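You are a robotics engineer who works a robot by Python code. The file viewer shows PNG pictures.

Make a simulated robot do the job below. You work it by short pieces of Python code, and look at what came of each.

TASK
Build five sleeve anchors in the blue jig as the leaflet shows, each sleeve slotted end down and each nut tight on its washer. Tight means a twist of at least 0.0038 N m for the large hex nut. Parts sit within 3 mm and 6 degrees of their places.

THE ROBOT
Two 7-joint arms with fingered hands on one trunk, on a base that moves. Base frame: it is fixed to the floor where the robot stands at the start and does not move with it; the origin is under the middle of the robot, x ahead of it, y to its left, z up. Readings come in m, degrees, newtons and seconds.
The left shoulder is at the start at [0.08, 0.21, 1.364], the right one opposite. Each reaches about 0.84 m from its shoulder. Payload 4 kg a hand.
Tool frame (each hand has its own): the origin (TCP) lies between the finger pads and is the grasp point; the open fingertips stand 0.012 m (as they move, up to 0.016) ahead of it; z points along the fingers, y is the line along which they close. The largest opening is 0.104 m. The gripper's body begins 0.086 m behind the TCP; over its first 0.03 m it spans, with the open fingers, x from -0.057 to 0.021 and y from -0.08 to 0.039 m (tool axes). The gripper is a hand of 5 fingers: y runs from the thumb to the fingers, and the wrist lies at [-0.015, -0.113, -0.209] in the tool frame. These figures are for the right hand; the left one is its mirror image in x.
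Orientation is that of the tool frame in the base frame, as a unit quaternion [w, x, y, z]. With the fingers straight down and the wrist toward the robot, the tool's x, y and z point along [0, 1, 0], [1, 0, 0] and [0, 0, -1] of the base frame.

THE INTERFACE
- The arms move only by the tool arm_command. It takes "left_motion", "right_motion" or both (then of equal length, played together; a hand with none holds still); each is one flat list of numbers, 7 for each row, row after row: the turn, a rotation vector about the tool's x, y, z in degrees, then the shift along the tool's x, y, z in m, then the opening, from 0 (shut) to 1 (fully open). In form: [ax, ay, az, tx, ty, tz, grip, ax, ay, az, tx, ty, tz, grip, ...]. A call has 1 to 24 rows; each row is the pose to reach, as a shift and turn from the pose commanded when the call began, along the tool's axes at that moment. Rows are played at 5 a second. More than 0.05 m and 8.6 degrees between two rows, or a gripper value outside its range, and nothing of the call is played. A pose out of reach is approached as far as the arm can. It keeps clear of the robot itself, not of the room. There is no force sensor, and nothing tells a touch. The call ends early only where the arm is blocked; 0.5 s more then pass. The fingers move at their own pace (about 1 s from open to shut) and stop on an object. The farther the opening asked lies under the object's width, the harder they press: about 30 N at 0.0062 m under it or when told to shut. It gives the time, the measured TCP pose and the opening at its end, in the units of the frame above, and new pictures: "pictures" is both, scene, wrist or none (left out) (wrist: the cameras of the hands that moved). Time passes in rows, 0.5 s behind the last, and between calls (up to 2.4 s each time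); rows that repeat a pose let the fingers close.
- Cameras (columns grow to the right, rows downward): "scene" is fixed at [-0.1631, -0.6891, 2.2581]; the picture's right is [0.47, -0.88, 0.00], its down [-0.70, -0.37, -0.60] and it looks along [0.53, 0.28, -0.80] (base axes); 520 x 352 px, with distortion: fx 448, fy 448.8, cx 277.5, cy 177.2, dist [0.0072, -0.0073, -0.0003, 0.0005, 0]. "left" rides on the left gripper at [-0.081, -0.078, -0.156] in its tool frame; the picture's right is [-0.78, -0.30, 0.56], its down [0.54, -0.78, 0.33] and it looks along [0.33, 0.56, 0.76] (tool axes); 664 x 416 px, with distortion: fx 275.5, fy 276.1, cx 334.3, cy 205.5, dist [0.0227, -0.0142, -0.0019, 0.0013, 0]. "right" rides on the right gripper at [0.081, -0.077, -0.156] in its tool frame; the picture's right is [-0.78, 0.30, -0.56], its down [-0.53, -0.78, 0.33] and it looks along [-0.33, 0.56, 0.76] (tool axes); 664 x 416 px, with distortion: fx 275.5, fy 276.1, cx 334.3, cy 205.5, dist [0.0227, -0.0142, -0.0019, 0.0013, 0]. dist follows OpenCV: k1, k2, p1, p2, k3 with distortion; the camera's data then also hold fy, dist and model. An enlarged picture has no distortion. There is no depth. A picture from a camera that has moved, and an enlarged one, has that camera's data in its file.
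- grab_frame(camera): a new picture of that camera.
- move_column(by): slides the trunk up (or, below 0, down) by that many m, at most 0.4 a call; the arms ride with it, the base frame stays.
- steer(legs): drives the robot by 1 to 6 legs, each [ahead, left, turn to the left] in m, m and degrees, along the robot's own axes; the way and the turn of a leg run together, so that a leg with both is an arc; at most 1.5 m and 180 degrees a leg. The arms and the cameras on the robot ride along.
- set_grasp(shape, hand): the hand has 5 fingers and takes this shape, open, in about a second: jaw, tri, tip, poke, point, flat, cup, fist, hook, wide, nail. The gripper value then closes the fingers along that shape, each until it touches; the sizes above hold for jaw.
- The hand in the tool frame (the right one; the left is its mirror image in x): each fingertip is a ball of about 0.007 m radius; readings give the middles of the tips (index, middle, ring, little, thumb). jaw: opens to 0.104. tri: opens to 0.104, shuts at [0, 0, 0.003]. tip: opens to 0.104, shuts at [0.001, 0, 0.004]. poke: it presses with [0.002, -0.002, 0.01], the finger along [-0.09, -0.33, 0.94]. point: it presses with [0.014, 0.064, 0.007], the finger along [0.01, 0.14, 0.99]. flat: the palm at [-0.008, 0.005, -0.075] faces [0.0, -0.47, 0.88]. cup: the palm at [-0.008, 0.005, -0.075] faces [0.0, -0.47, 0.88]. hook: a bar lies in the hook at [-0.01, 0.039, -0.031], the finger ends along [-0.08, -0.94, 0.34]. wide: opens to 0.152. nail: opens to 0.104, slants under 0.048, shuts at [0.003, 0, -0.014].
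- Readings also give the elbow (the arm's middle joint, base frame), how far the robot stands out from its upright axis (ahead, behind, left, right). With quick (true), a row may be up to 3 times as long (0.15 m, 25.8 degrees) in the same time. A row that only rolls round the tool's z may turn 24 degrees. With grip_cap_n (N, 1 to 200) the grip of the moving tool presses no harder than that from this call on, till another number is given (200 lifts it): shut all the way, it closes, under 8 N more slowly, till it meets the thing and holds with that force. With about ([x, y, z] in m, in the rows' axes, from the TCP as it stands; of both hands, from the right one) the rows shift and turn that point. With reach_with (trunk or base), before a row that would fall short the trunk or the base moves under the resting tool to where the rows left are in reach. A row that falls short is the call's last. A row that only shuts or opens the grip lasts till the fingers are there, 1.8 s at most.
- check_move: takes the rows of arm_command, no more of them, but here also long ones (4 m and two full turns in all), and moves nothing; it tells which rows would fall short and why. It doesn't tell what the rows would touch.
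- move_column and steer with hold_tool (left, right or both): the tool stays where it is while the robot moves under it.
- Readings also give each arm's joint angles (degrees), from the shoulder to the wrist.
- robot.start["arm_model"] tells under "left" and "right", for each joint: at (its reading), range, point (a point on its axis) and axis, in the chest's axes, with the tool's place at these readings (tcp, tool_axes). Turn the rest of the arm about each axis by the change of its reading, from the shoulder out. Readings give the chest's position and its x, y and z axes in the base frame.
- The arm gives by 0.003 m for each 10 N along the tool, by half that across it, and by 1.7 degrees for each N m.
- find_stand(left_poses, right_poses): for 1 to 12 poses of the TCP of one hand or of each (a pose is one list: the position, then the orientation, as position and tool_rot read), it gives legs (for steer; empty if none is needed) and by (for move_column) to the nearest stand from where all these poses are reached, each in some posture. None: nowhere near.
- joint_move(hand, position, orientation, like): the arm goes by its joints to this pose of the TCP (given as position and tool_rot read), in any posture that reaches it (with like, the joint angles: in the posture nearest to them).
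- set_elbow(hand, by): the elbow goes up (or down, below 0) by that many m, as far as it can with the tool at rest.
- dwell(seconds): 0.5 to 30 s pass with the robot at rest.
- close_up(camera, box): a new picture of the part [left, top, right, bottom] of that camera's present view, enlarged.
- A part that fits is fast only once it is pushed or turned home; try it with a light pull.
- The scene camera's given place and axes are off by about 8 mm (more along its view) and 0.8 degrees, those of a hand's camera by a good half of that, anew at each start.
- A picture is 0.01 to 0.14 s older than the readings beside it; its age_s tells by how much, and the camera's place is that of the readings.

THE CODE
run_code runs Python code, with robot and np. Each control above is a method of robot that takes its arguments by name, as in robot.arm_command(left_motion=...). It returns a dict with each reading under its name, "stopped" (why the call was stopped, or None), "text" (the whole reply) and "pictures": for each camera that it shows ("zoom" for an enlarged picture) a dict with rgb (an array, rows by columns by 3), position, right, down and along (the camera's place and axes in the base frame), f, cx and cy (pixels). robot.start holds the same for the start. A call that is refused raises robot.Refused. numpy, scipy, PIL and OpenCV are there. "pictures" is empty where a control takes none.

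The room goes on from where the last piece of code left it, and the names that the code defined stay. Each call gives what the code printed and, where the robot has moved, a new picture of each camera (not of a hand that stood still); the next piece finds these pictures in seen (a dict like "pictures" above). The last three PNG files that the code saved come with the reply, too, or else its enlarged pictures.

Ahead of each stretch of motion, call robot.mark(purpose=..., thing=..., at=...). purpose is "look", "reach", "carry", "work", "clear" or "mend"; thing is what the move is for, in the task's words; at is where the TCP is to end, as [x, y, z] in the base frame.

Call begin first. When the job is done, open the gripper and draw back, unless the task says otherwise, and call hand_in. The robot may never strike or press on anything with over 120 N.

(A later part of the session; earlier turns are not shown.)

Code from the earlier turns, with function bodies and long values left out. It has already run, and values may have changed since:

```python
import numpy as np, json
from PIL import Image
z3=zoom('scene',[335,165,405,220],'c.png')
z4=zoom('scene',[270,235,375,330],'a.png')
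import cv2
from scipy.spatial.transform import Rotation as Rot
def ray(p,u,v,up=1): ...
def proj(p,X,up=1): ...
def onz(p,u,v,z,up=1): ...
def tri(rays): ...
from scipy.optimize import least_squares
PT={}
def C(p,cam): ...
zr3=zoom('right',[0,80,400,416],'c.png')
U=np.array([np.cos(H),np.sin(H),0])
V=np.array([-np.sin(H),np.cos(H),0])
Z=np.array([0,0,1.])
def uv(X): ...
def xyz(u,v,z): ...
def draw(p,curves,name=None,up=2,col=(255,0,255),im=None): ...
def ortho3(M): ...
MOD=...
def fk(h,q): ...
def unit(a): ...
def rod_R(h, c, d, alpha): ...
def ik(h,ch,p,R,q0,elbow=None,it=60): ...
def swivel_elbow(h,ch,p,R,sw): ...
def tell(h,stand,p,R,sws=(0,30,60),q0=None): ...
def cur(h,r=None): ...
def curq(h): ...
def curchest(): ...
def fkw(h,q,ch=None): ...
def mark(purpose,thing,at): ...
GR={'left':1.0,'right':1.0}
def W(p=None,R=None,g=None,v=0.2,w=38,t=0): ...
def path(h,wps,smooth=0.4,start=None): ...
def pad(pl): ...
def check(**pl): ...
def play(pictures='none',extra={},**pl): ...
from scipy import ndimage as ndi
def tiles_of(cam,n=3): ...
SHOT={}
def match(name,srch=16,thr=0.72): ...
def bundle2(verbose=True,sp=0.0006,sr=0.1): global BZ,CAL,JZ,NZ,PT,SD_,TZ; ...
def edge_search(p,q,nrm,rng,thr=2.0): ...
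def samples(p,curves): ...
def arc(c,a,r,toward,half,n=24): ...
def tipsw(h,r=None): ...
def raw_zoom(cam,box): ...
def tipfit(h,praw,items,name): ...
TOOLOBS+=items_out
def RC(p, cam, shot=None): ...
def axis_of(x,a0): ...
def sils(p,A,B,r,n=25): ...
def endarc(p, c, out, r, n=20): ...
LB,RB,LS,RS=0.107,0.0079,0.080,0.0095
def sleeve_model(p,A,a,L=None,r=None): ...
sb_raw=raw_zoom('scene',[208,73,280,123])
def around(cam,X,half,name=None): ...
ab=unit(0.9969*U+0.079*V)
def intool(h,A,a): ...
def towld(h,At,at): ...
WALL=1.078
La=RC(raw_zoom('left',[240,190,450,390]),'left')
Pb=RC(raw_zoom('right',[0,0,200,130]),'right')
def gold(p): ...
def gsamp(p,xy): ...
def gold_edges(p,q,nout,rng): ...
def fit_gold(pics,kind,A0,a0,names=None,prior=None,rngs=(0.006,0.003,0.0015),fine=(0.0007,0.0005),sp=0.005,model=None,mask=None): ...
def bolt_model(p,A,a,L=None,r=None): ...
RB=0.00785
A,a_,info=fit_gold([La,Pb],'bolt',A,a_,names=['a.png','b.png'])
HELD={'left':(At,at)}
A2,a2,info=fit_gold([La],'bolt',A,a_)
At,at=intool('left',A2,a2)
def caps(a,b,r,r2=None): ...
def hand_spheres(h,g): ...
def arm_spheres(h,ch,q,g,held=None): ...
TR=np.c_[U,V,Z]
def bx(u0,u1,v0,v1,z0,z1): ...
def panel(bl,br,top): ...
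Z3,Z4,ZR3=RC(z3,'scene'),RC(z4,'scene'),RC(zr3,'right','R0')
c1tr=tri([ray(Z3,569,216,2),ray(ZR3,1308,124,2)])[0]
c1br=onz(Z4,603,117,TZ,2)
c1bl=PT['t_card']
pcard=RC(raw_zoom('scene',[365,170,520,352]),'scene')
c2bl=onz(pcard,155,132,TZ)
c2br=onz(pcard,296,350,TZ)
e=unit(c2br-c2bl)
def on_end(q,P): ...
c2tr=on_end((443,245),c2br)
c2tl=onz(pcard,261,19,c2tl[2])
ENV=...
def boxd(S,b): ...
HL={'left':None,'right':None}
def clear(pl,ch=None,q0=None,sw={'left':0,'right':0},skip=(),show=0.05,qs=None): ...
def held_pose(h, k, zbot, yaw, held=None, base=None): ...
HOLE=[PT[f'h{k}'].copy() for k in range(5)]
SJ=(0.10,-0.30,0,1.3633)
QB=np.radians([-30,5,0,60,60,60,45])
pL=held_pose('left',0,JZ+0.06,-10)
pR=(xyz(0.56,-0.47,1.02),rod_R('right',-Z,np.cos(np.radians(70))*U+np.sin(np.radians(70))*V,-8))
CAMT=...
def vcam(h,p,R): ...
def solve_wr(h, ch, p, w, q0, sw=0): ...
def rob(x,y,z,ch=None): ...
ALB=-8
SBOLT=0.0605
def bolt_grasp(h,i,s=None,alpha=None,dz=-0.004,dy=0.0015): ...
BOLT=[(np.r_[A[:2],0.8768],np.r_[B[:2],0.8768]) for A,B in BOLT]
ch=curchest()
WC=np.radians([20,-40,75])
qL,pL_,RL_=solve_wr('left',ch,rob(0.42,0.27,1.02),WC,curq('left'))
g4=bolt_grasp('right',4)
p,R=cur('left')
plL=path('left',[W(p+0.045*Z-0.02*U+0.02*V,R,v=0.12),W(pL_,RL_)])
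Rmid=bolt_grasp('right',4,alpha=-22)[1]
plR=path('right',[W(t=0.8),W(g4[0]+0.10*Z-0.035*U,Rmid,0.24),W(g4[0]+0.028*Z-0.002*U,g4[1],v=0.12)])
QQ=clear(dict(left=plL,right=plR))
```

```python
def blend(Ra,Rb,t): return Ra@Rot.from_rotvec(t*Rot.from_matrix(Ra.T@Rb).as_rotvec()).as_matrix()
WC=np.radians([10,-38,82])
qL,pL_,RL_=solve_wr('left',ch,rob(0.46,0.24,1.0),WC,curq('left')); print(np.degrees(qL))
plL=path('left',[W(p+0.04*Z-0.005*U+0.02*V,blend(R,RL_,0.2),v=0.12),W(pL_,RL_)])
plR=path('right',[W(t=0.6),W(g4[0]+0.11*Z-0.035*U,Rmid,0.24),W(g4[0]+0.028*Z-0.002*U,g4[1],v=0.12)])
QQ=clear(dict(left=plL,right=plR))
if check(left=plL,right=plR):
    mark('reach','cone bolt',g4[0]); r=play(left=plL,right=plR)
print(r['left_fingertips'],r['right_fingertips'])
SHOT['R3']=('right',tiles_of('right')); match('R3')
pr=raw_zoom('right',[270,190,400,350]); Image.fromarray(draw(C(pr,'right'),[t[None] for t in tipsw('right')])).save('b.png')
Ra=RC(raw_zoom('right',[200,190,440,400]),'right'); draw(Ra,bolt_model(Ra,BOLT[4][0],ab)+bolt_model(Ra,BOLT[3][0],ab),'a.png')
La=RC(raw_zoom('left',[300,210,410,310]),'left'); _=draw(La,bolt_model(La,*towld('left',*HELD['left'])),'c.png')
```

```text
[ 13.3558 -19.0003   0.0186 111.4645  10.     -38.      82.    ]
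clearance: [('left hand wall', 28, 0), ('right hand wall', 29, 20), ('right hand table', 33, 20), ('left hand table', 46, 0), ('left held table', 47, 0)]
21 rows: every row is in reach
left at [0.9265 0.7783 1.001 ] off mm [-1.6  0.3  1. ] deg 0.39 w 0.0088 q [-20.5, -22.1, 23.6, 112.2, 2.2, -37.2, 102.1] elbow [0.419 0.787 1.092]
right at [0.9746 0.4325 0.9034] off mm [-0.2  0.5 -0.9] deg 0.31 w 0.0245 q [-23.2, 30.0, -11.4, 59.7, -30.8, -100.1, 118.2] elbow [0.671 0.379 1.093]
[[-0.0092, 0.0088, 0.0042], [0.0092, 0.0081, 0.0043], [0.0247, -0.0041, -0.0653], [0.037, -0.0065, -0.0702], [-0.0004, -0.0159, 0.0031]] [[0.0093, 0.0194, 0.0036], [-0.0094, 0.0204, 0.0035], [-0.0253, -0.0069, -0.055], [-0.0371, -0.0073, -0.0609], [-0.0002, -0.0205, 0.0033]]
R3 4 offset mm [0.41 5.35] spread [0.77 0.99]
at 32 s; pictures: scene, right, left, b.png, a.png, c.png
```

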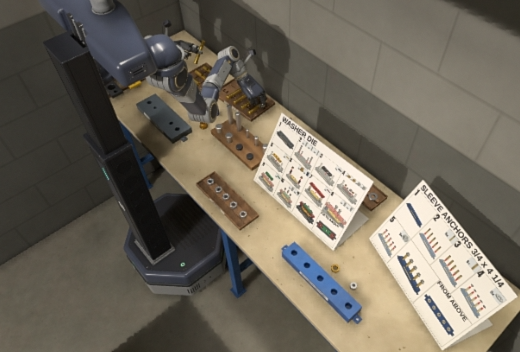

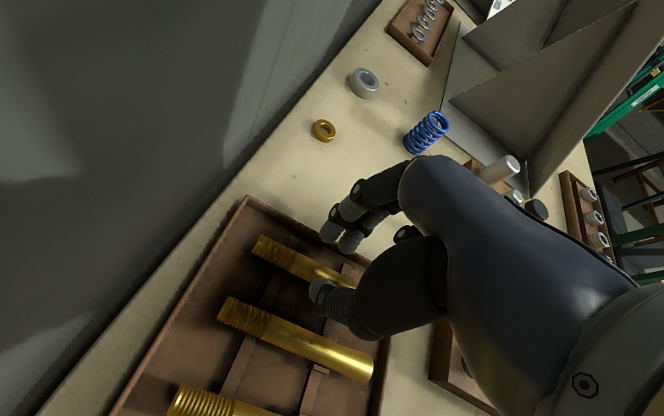

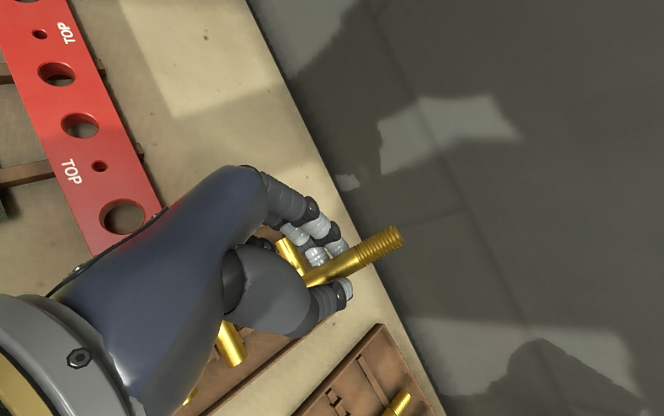

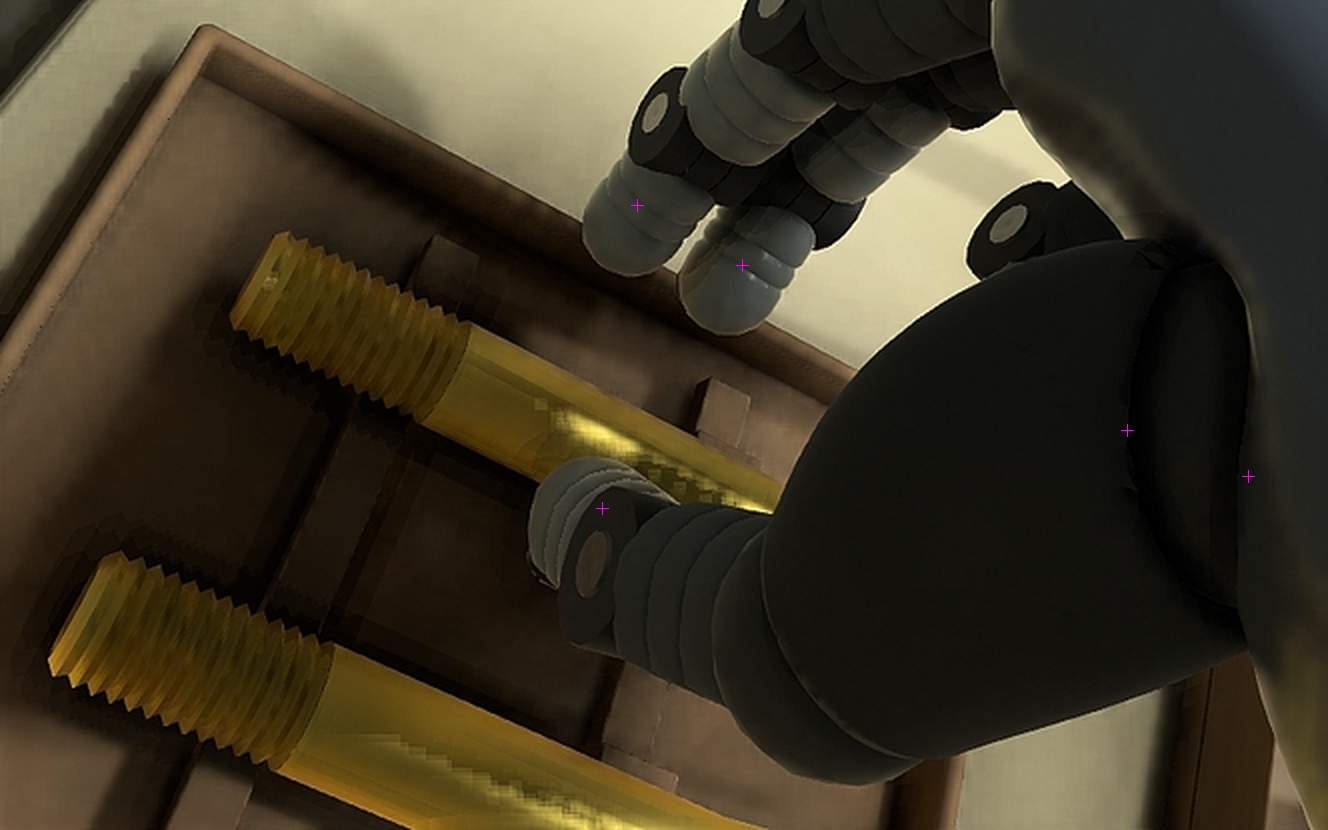

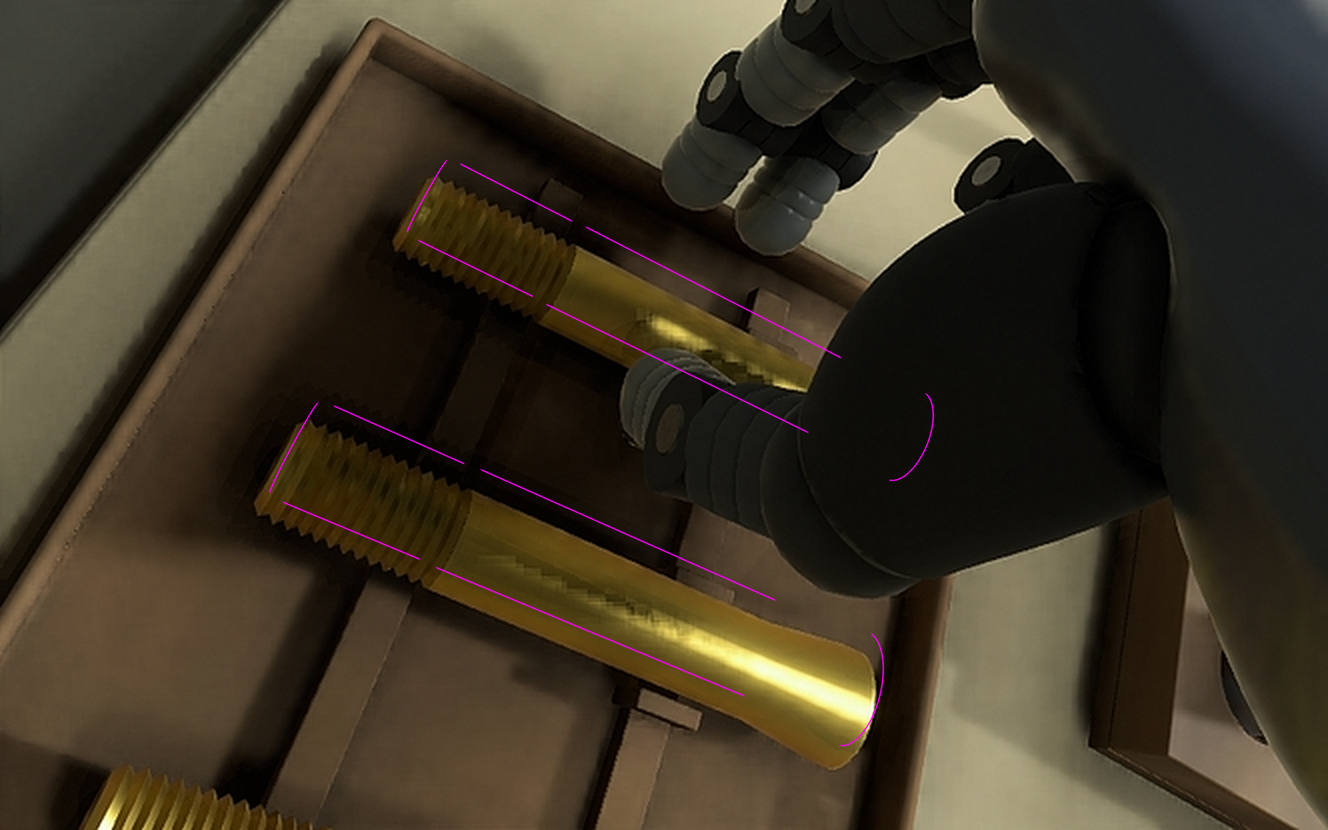

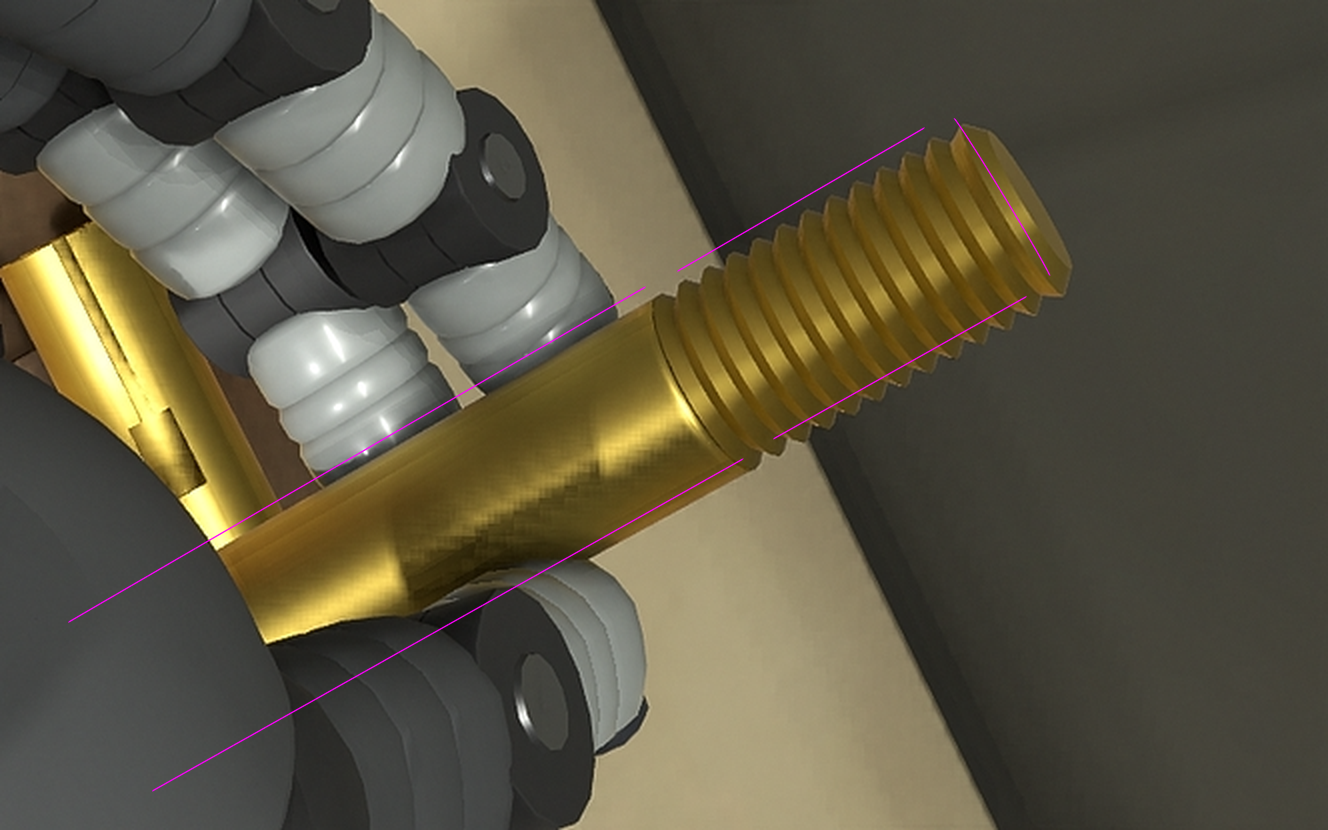

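```python
items_out=[]
tipfit('right',pr,[(0,(633,226),(-0.7,0.7),75),(1,(729,284),(-0.4,0.9),75),(4,(585,513),(-0.7,-0.7),60)],'a.png')
TOOLOBS=[t for t in TOOLOBS if t[0]=='left']+items_out
bundle2(); match('R3'); bundle2()
rw_raw=raw_zoom('right',[370,0,490,75]); Image.fromarray(draw(RC(rw_raw,'right'),[])).save('b.png')
rc_raw=raw_zoom('right',[420,0,664,215]); Image.fromarray(draw(RC(rc_raw,'right'),[])).save('c.png')
```

```text
right 0 r 6.8 ['28/30'] raw miss mm [-1.36  4.75] cal miss [-0.83  2.96]
right 1 r 6.99 ['26/30'] raw miss mm [-2.5   4.76] cal miss [-2.06  2.84]
right 4 r 7.98 ['26/30'] raw miss mm [-1.68  3.96] cal miss [-1.17  1.75]
scene [ 2.9 -0.   7.8] [ 0.25 -0.64 -0.34] sd [1.7 1.3 2. ] [0.04 0.05 0.06]
left [ 2.8 -5.6 -2.5] [-0.08 -0.07 -0.04] sd [0.5 0.5 0.9] [0.08 0.08 0.09]
right [ 0.3 -2.2  2.2] [ 0.35  0.35 -0.12] sd [0.5 0.6 0.9] [0.09 0.07 0.07]
levels [0.8605 0.895  0.887  0.8777] [0.001  0.0011 0.0011 0.0021]
  L0 [-0.7 -0.8 -0.1] [0.05 0.01 0.02] res mm [0.15, 0.23] 6
  L1 [0.6 0.  0.2] [ 0.07 -0.01  0.03] res mm [None, 0.09] 21
  L2 [-0.2 -0.2  0. ] [-0.07 -0.03 -0.05] res mm [None, 0.05] 14
  R0 [ 0.1  0.  -0.3] [-0.03 -0.01 -0.01] res mm [0.2, 0.13] 22
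  R1 [-0.3  1.2  0.2] [-0.06  0.05  0.01] res mm [None, 0.13] 25
  R2 [-0.2  0.6  0.2] [-0.08 -0.04 -0.03] res mm [None, 0.28] 7
  R3 [ 0.1 -0.3 -0.1] [ 0.17 -0.01  0.02] res mm [None, 0.09] 4
R3 3 offset mm [0.46 2.37] spread [0.51 0.75]
scene [3.1 0.  8.3] [ 0.25 -0.65 -0.34] sd [1.7 1.3 2. ] [0.04 0.05 0.06]
left [ 2.8 -5.6 -2.4] [-0.08 -0.07 -0.03] sd [0.5 0.5 0.9] [0.08 0.08 0.09]
right [ 0.2 -2.3  2.3] [ 0.33  0.35 -0.14] sd [0.5 0.6 0.9] [0.09 0.07 0.08]
levels [0.8605 0.8949 0.887  0.8777] [0.0009 0.0011 0.0011 0.0021]
  L0 [-0.7 -0.8 -0.1] [0.05 0.01 0.02] res mm [0.15, 0.23] 6
  L1 [ 0.6 -0.   0.2] [ 0.08 -0.01  0.03] res mm [None, 0.09] 21
  L2 [-0.3 -0.2  0. ] [-0.06 -0.03 -0.05] res mm [None, 0.06] 14
  R0 [ 0.1  0.  -0.3] [-0.01 -0.02  0.01] res mm [0.2, 0.13] 22
  R1 [-0.3  1.2  0.2] [-0.04  0.04  0.03] res mm [None, 0.14] 25
  R2 [-0.2  0.6  0.1] [-0.08 -0.05 -0.02] res mm [None, 0.28] 7
  R3 [ 0.  -0.4 -0. ] [ 0.08  0.01 -0.03] res mm [None, 0.03] 3
at 32 s; pictures: a.png, b.png, c.png
```

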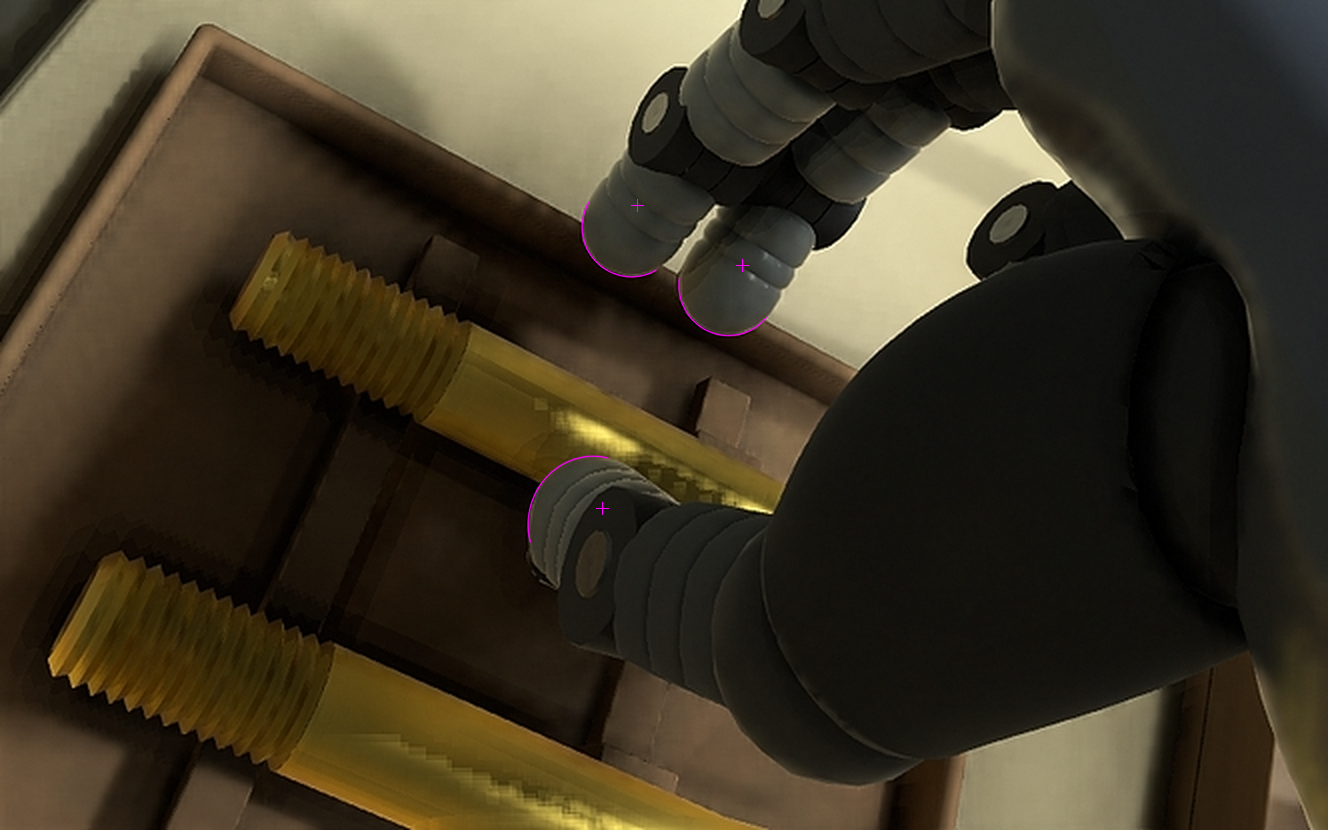

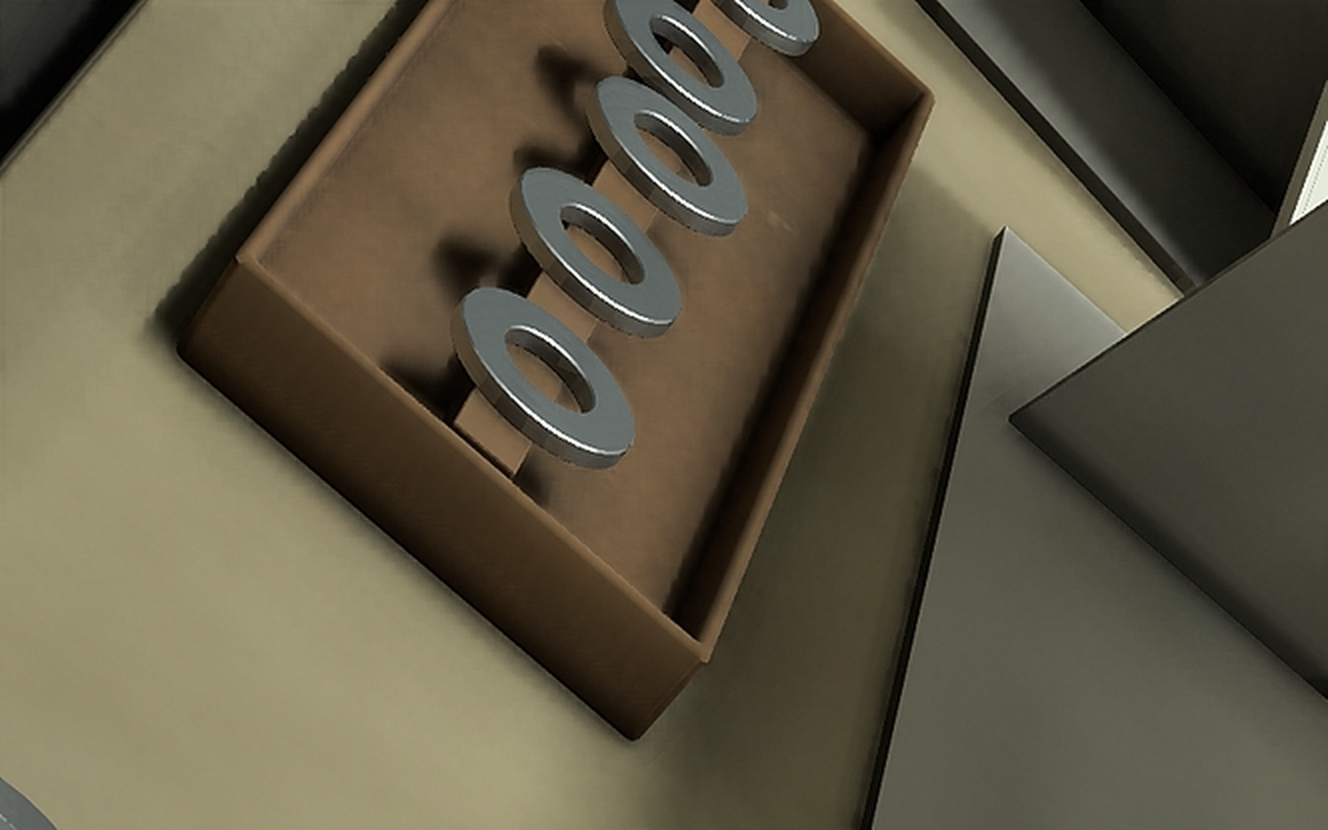

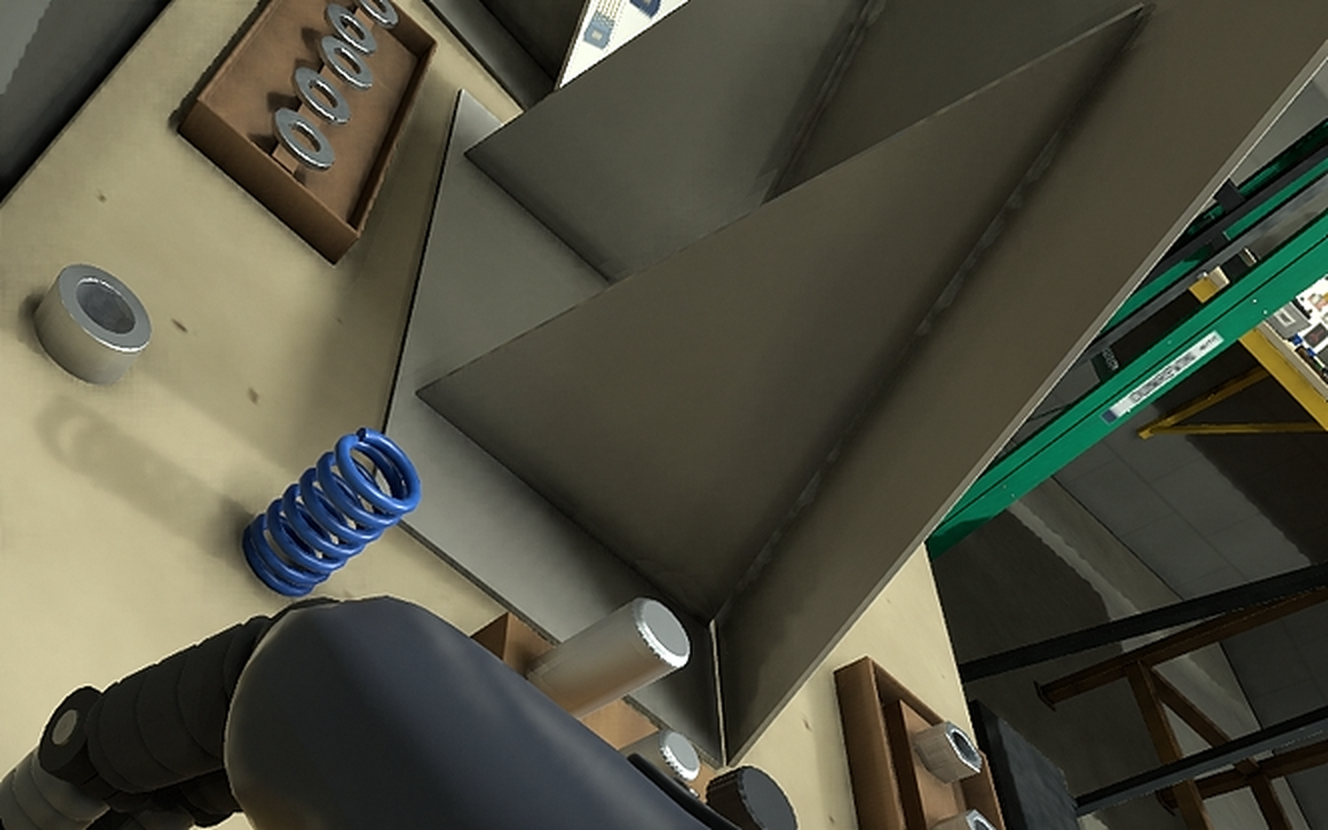

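```python
TOOLOBS=[(a,b,c,0.0004) for a,b,c,d in TOOLOBS]
bundle2(sp=0.001)
ra_raw=raw_zoom('right',[170,215,400,416]); Ra=RC(ra_raw,'right'); Sb=RC(sb_raw,'scene')
for i in (4,3,2):
    A,a_,info=fit_gold([Ra,Sb],'bolt',BOLT[i][0],ab,names=['a.png'] if i==4 else None); print(i,uv(A),uv(a_),info,'was',uv(BOLT[i][0]))
    A,a_,info=fit_gold([Ra],'bolt',BOLT[i][0],ab,prior=lambda A,a:np.r_[(A[2]-0.8772)/0.0001,a[2]/0.001]); print('  own',uv(A),uv(a_),info)
    if i==4: B4=(A,a_)
Rw=RC(rw_raw,'right','R3'); Rcd=RC(rc_raw,'right','R3'); Z3=RC(z3,'scene')
for zz in (0.872,0.875,0.878):
    print(zz,[uv(onz(Rw,*q,zz,2)).round(4) for q in [(548,371),(601,246),(672,149),(686,54)]],uv(onz(Z3,558,400,zz,2)).round(4),'dia',np.linalg.norm(onz(Rw,470,291,zz,2)-onz(Rw,625,452,zz,2)).round(4))
print('tray',[uv(onz(Rw,*q,TZ,2)).round(4) for q in [(177,351),(635,741)]],[uv(onz(Rw,*q,TZ+0.016,2)).round(4) for q in [(237,258),(708,661),(934,98)]])
g1=onz(Rcd,416,392,TZ+0.003,2); g2=onz(Rcd,465,155,TZ+0.003,2); print('gusset feet',uv(g1),uv(g2),'base',uv(onz(Rcd,460,90,TZ+0.003,2)))
o,d=ray(Rcd,1145,6,2); print('gusset top',uv(o+d*((g1-o)@V)/(d@V)))
```

```text
scene [ 1.7 -0.6  7.4] [ 0.24 -0.61 -0.3 ] sd [2.1 1.4 2.7] [0.04 0.06 0.07]
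left [ 2.9 -5.5 -3.6] [-0.07 -0.04  0.02] sd [0.4 0.4 1.1] [0.09 0.09 0.1 ]
right [ 0.4 -3.1  1.3] [ 0.3   0.37 -0.09] sd [0.4 0.6 1.2] [0.09 0.08 0.08]
levels [0.8617 0.8961 0.8881 0.879 ] [0.0011 0.0012 0.0012 0.0022]
  L0 [-1.9 -1.4  0.2] [0.03 0.01 0.05] res mm [0.14, 0.21] 6
  L1 [ 0.7 -0.5  0.5] [ 0.08 -0.02  0.02] res mm [None, 0.1] 21
  L2 [-0.5 -0.5  0.1] [-0.06 -0.03 -0.06] res mm [None, 0.05] 14
  R0 [ 0.1  0.2 -0.4] [-0.02 -0.02  0.  ] res mm [0.2, 0.13] 22
  R1 [-0.2  1.6  0.3] [-0.03  0.06  0.03] res mm [None, 0.12] 25
  R2 [-0.1  1.4  0.3] [-0.04 -0.02 -0.  ] res mm [None, 0.26] 7
  R3 [ 0.3 -0.6  0.2] [ 0.06  0.01 -0.04] res mm [None, 0.04] 3
4 [0.9182 0.4306 0.8772] [0.997  0.0769 0.0007] ['49/59', '106/109'] was [0.9169 0.4288 0.8768]
  own [0.9182 0.431  0.8772] [ 0.9976  0.0687 -0.0002] ['61/65']
3 [0.9147 0.4767 0.8768] [0.9972 0.0751 0.004 ] ['81/91', '98/103'] was [0.9134 0.4751 0.8768]
  own [0.9144 0.4768 0.8772] [ 0.9973  0.074  -0.0002] ['88/93']
2 [0.9113 0.524  0.8764] [ 0.9966  0.0818 -0.0002] ['19/23', '112/118'] was [0.9097 0.5223 0.8768]
  own [0.9107 0.5228 0.8772] [ 0.995  0.1   -0.   ] ['29/31']
0.872 [array([ 0.9815, -0.04  ,  0.872 ]), array([ 0.9826, -0.0935,  0.872 ]), array([ 0.9786, -0.1497,  0.872 ]), array([ 0.9839, -0.1915,  0.872 ])] [ 0.9867 -0.2161  0.872 ] dia 0.0348
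0.875 [array([ 0.9822, -0.0316,  0.875 ]), array([ 0.9833, -0.0843,  0.875 ]), array([ 0.9794, -0.1396,  0.875 ]), array([ 0.9846, -0.1808,  0.875 ])] [ 0.9847 -0.2172  0.875 ] dia 0.0343
0.878 [array([ 0.9829, -0.0233,  0.878 ]), array([ 0.984 , -0.0751,  0.878 ]), array([ 0.9801, -0.1295,  0.878 ]), array([ 0.9853, -0.1701,  0.878 ])] [ 0.9827 -0.2182  0.878 ] dia 0.0338
tray [array([1.0309, 0.0133, 0.8617]), array([0.9418, 0.0152, 0.8617])] [array([1.031 , 0.0168, 0.8777]), array([0.942 , 0.018 , 0.8777]), array([ 0.9362, -0.2479,  0.8777])]
gusset feet [0.8888 0.0648 0.8647] [ 0.8928 -0.1861  0.8647] base [ 0.9066 -0.2629  0.8647]
gusset top [0.8284 0.0648 1.0687]
at 32 s; pictures: a.png
```

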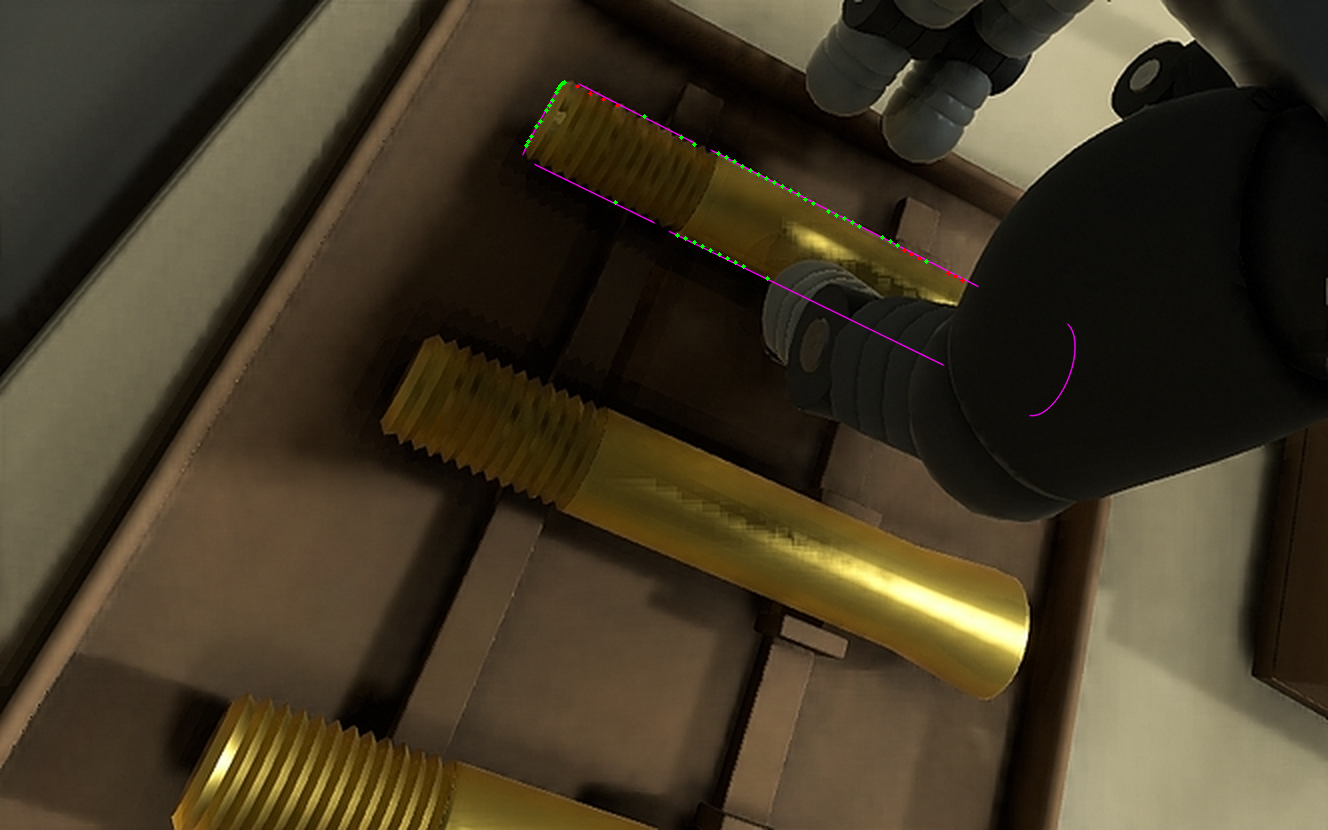

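```python
def setbolt(i,A,a,s=0.06):
    c=A+s*a; c[2]=0.8772; a=unit(a*[1,1,0]); BOLT[i]=(c-s*a,c-s*a+LB*a)
A,a_=B4; c=A+0.06*a_; setbolt(4,c-0.06*ab,ab)
g4=bolt_grasp('right',4,dy=0.0005)
pl=path('right',[W(g4[0]+0.012*Z,g4[1],v=0.06),W(*g4,v=0.035),W(t=0.2)]); pl+=[(*g4,0.0)]
r=play(right=pl,extra=dict(grip_cap_n=10))
print(r['right_fingertips']); print([uv(t) for t in tipsw('right')[[0,1,4]]])
Ra=RC(raw_zoom('right',[240,200,400,330]),'right'); _=draw(Ra,bolt_model(Ra,BOLT[4][0],ab),'a.png')
```

```text
right at [0.9789 0.4354 0.8776] off mm [0.8 0.7 0.9] deg 0.31 w 0.0119 q [-23.7, 31.0, -11.0, 53.4, -30.0, -95.8, 120.9] elbow [0.674 0.38  1.1  ]
[[0.0091, 0.0112, 0.0037], [-0.0086, 0.0118, 0.0041], [-0.0257, -0.0073, -0.0575], [-0.0368, -0.0081, -0.0632], [-0.0009, -0.0146, 0.0025]]
[array([0.9892, 0.425 , 0.8751]), array([0.9718, 0.423 , 0.8724]), array([0.9772, 0.4499, 0.875 ])]
at 34 s; pictures: scene, right, a.png
```

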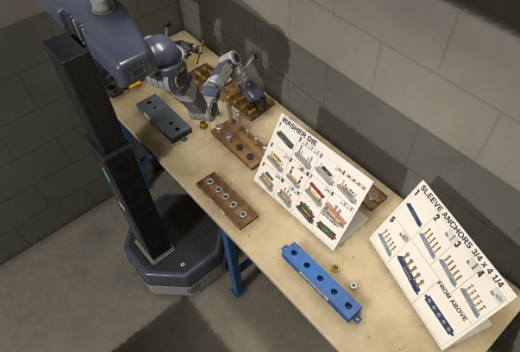

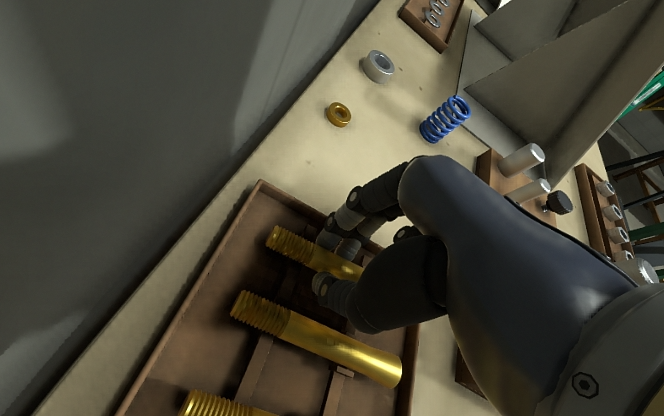

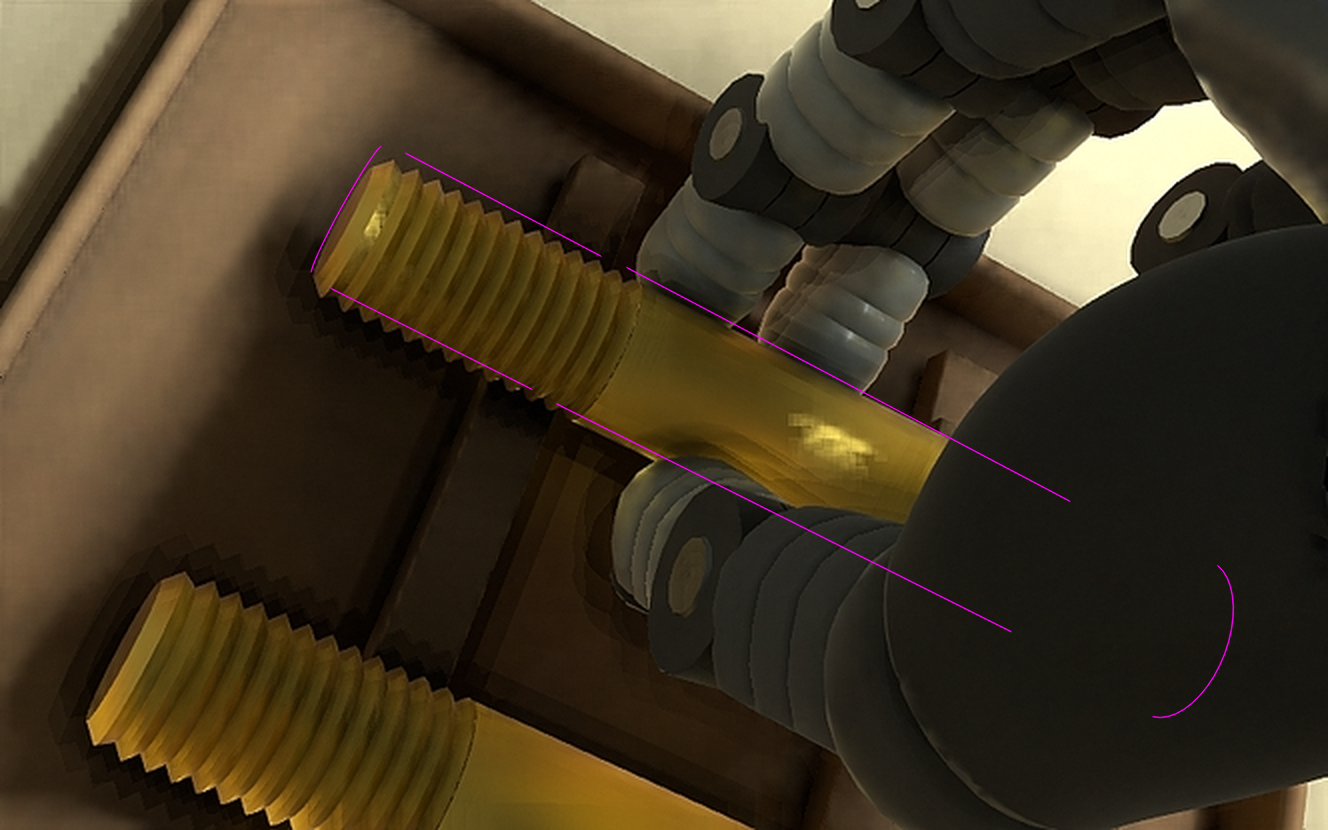

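```python
At,at=intool('right',BOLT[4][0]+0.0015*Z,ab); HELD['right']=(At,at); HL['right']=(At,at,LB,0.009); print(At,at)
ch=curchest()
qR,pR_,RR_=solve_wr('right',ch,rob(0.46,-0.22,1.03),np.radians([0,-38,95]),curq('right')); print(np.degrees(qR))
p,R=cur('right')
plR=path('right',[W(p+0.012*Z,v=0.03),W(p+0.045*Z,v=0.08),W(p+0.11*Z,blend(R,RR_,0.25),v=0.15),W(pR_,RR_)])
QQ=clear(dict(right=plR),skip=('table',))
if check(right=plR):
    mark('carry','cone bolt',np.r_[HOLE[4][:2],0.945]); r=play(right=plR)
print(r['right_fingertips'])
def own(h,name=None):
    p=RC(raw_zoom(h,[300,210,410,310] if h=='left' else [255,205,365,305]),h); return p
Ra=own('right'); draw(Ra,bolt_model(Ra,*towld('right',*HELD['right'])),'a.png')
A,a_=towld('left',*HELD['left']); Sl=RC(around('scene',[A,A+a_*LB],0.025),'scene'); draw(Sl,bolt_model(Sl,A,a_),'b.png')
A,a_=towld('right',*HELD['right']); Sr=RC(around('scene',[A,A+a_*LB],0.025),'scene'); _=draw(Sr,bolt_model(Sr,A,a_),'c.png')
```

```text
[-0.0601  0.0003 -0.0093] [ 0.9909 -0.0022  0.1346]
[  6.802  -20.477   -0.1543 116.1557   0.     -38.      95.    ]
clearance: [('right hand wall', 24, 1)]
15 rows: every row is in reach
right at [0.9283 0.3192 1.0308] off mm [ 0.6 -0.3  0.8] deg 0.26 w 0.0105 q [-5.4, -21.3, 8.2, 116.6, -3.7, -37.9, 102.6] elbow [0.417 0.319 1.094]
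[[0.0091, 0.0112, 0.0037], [-0.0086, 0.0118, 0.0041], [-0.0248, -0.0038, -0.0657], [-0.0371, -0.0055, -0.0702], [-0.0009, -0.0146, 0.0025]]
at 37 s; pictures: scene, right, a.png, b.png, c.png
```

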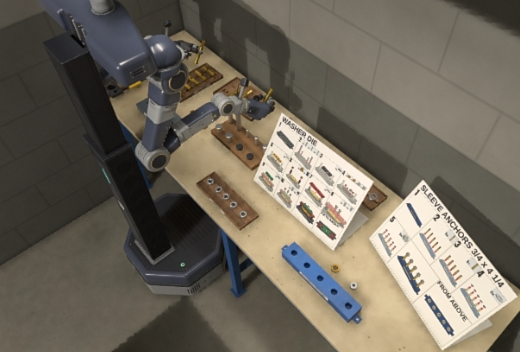

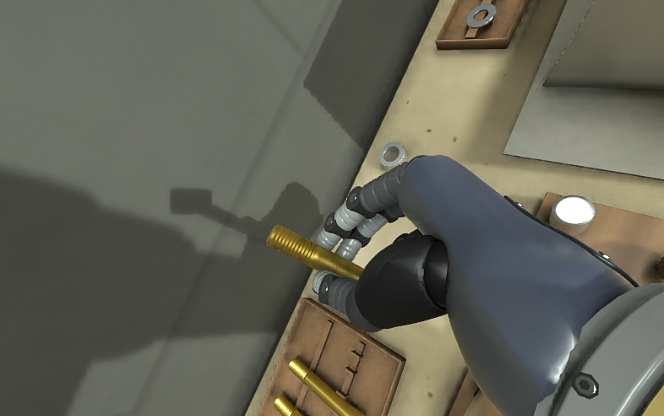

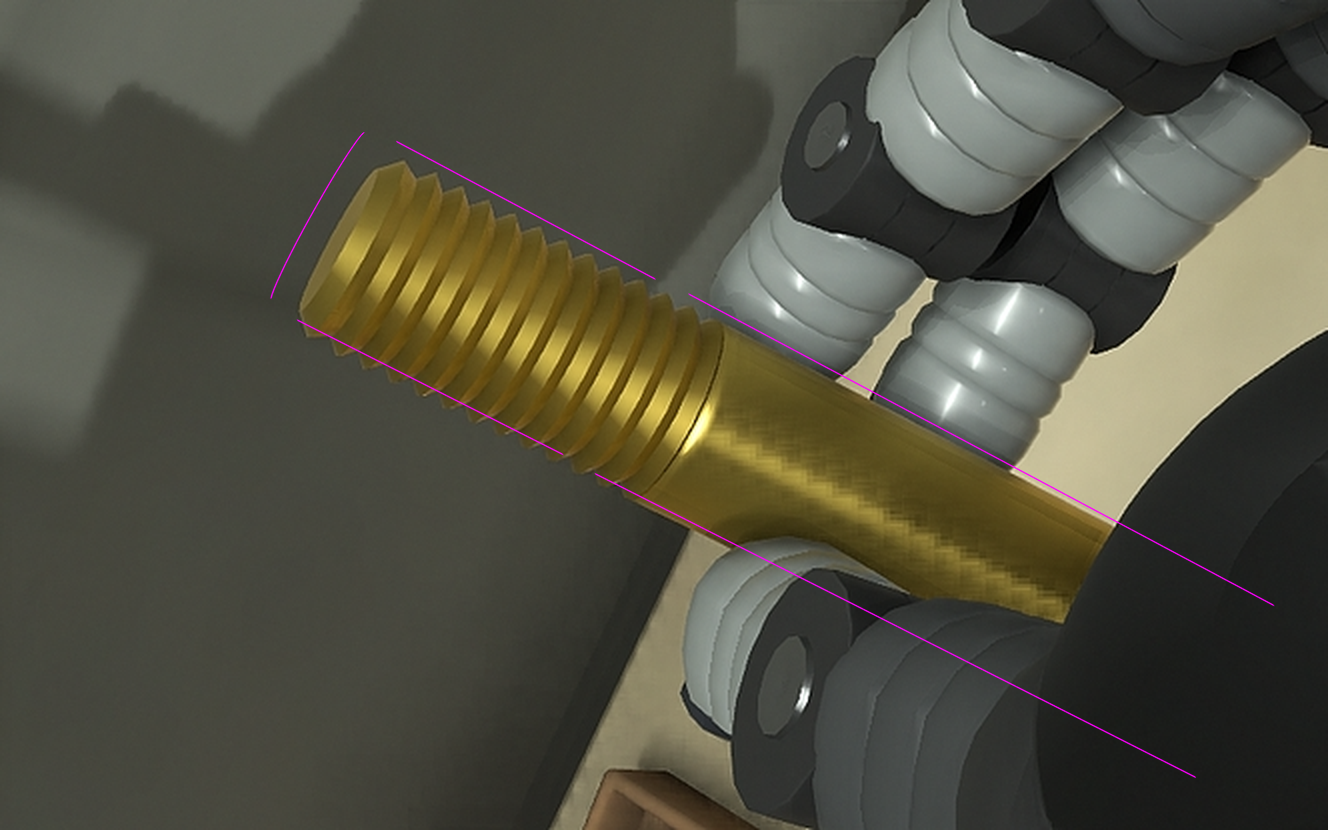

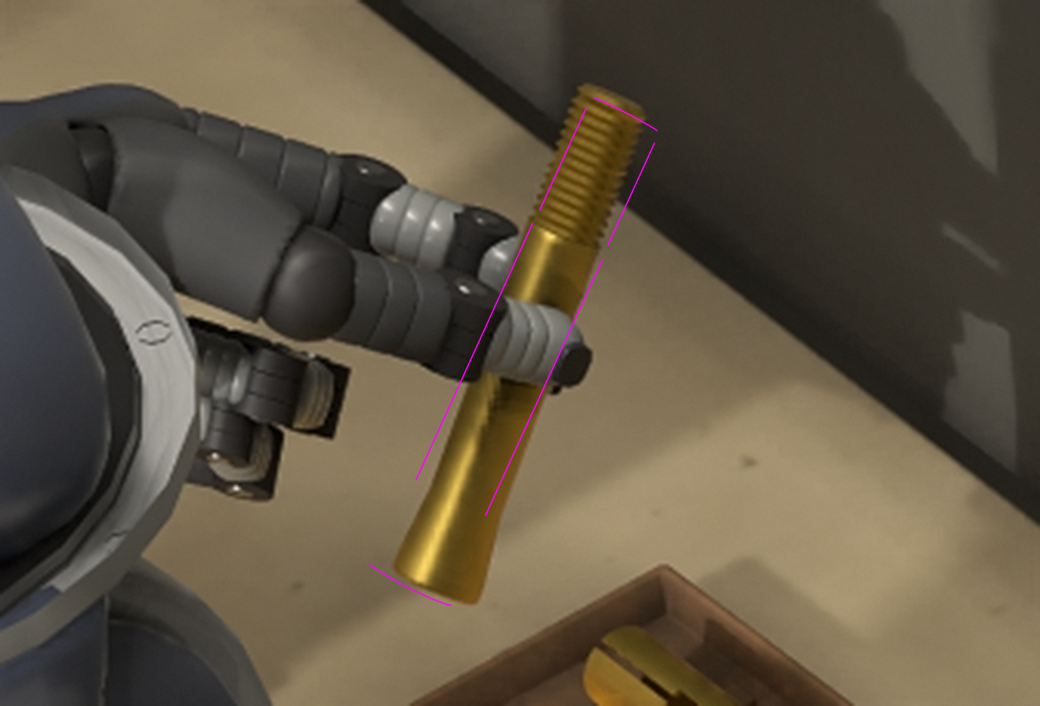

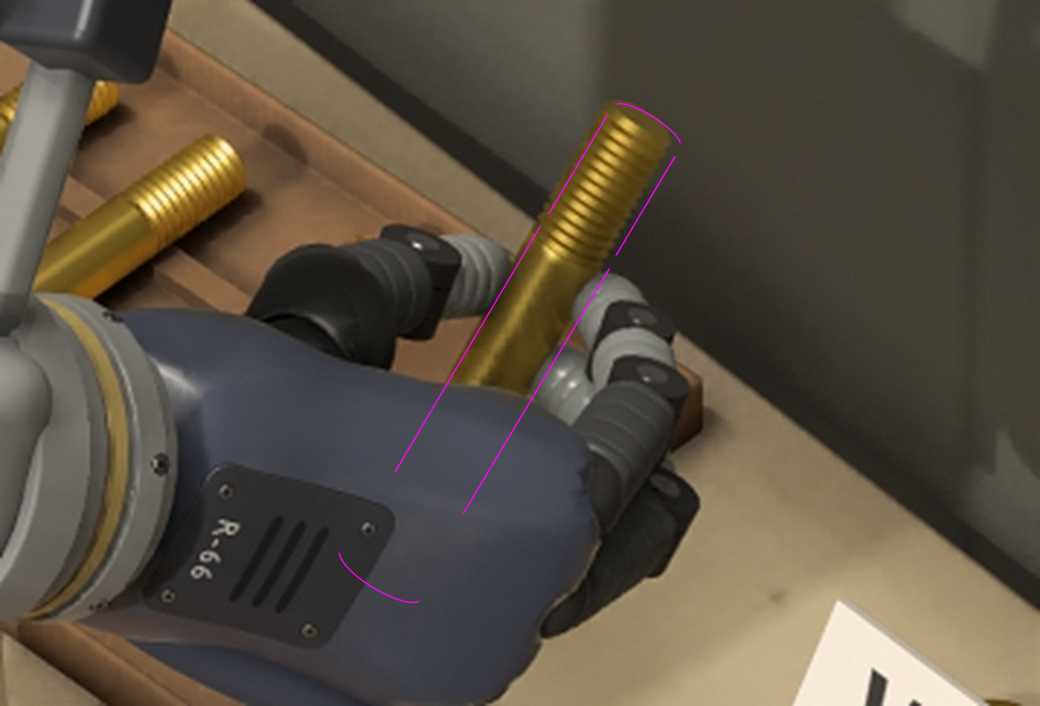

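```python
def endch(p,c,out,r,ch,n=16):
    w=unit(p['position']-c); ct=w@out
    cc,rr=(c,r-ch) if abs(ct)<0.72 else (c-ch*out,r)
    return arc(cc,out,rr,-w if ct>0 else w,55 if abs(ct)<0.72 else 80,n)
LB=0.1078; RB=0.0078
def bolt_model(p,A,a,L=None,r=None):
    L=L or LB; r=r or RB
    return sils(p,A+0.020*a,A+0.078*a,r,36)+sils(p,A+0.081*a,A+0.104*a,r-0.0005,8)+[endch(p,A,-a,0.0095,0.0006),endch(p,A+L*a,a,r,0.0013)]
def contact_prior(h,sig=0.0005):
    T=tipsw(h)
    def f(A,a):
        d=[np.linalg.norm(np.cross(t-A,a)) for t in T[[0,1,4]]]
        return np.array([(d[2]-0.0002-(d[0]+d[1])/2)/2/sig,(d[0]-d[1])/(2*sig)])
    return f
def report(h,A,a):
    At,at=intool(h,A,a); T=tipsw(h)
    print(h,'end',(At*1000).round(1),'dir',at.round(3),'at x=0',((At-at*At[0]/at[0])*1000).round(1),'tip dist',[round(float(np.linalg.norm(np.cross(t-A,a))*1000),1) for t in T[[0,1,4]]]); return At,at
La=own('left')
A,a_,info=fit_gold([La,Sl],'bolt',*towld('left',*HELD['left']),names=['a.png','b.png']); print(info); HELD['left']=report('left',A,a_)
A,a_,info=fit_gold([La],'bolt',A,a_); print(info); report('left',A,a_)
A,a_,info=fit_gold([Ra,Sr],'bolt',*towld('right',*HELD['right']),names=['c.png']); print(info); HELD['right']=report('right',A,a_)
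A,a_,info=fit_gold([Ra],'bolt',A,a_); print(info); _=report('right',A,a_)
rw2_raw=raw_zoom('right',[400,0,560,100])
```

```text
['43/46', '50/53']
left end [57.6 -6.6 -4.7] dir [-0.995  0.028  0.095] at x=0 [ 0.  -5.   0.8] tip dist [13.2, 14.1, 12.1]
['31/32']
left end [57.8 -6.9 -3.2] dir [-0.978  0.077  0.191] at x=0 [ 0.  -2.3  8.1] tip dist [11.2, 11.3, 15.7]
['27/27', '16/20']
right end [-64.   -0.9 -13.4] dir [0.981 0.006 0.193] at x=0 [ 0.  -0.5 -0.8] tip dist [11.9, 13.9, 14.5]
['25/26']
right end [-66.9   5.8  -0.5] dir [0.975 0.01  0.223] at x=0 [ 0.   6.5 14.8] tip dist [13.7, 10.1, 24.1]
at 37 s; pictures: a.png, b.png, c.png
```

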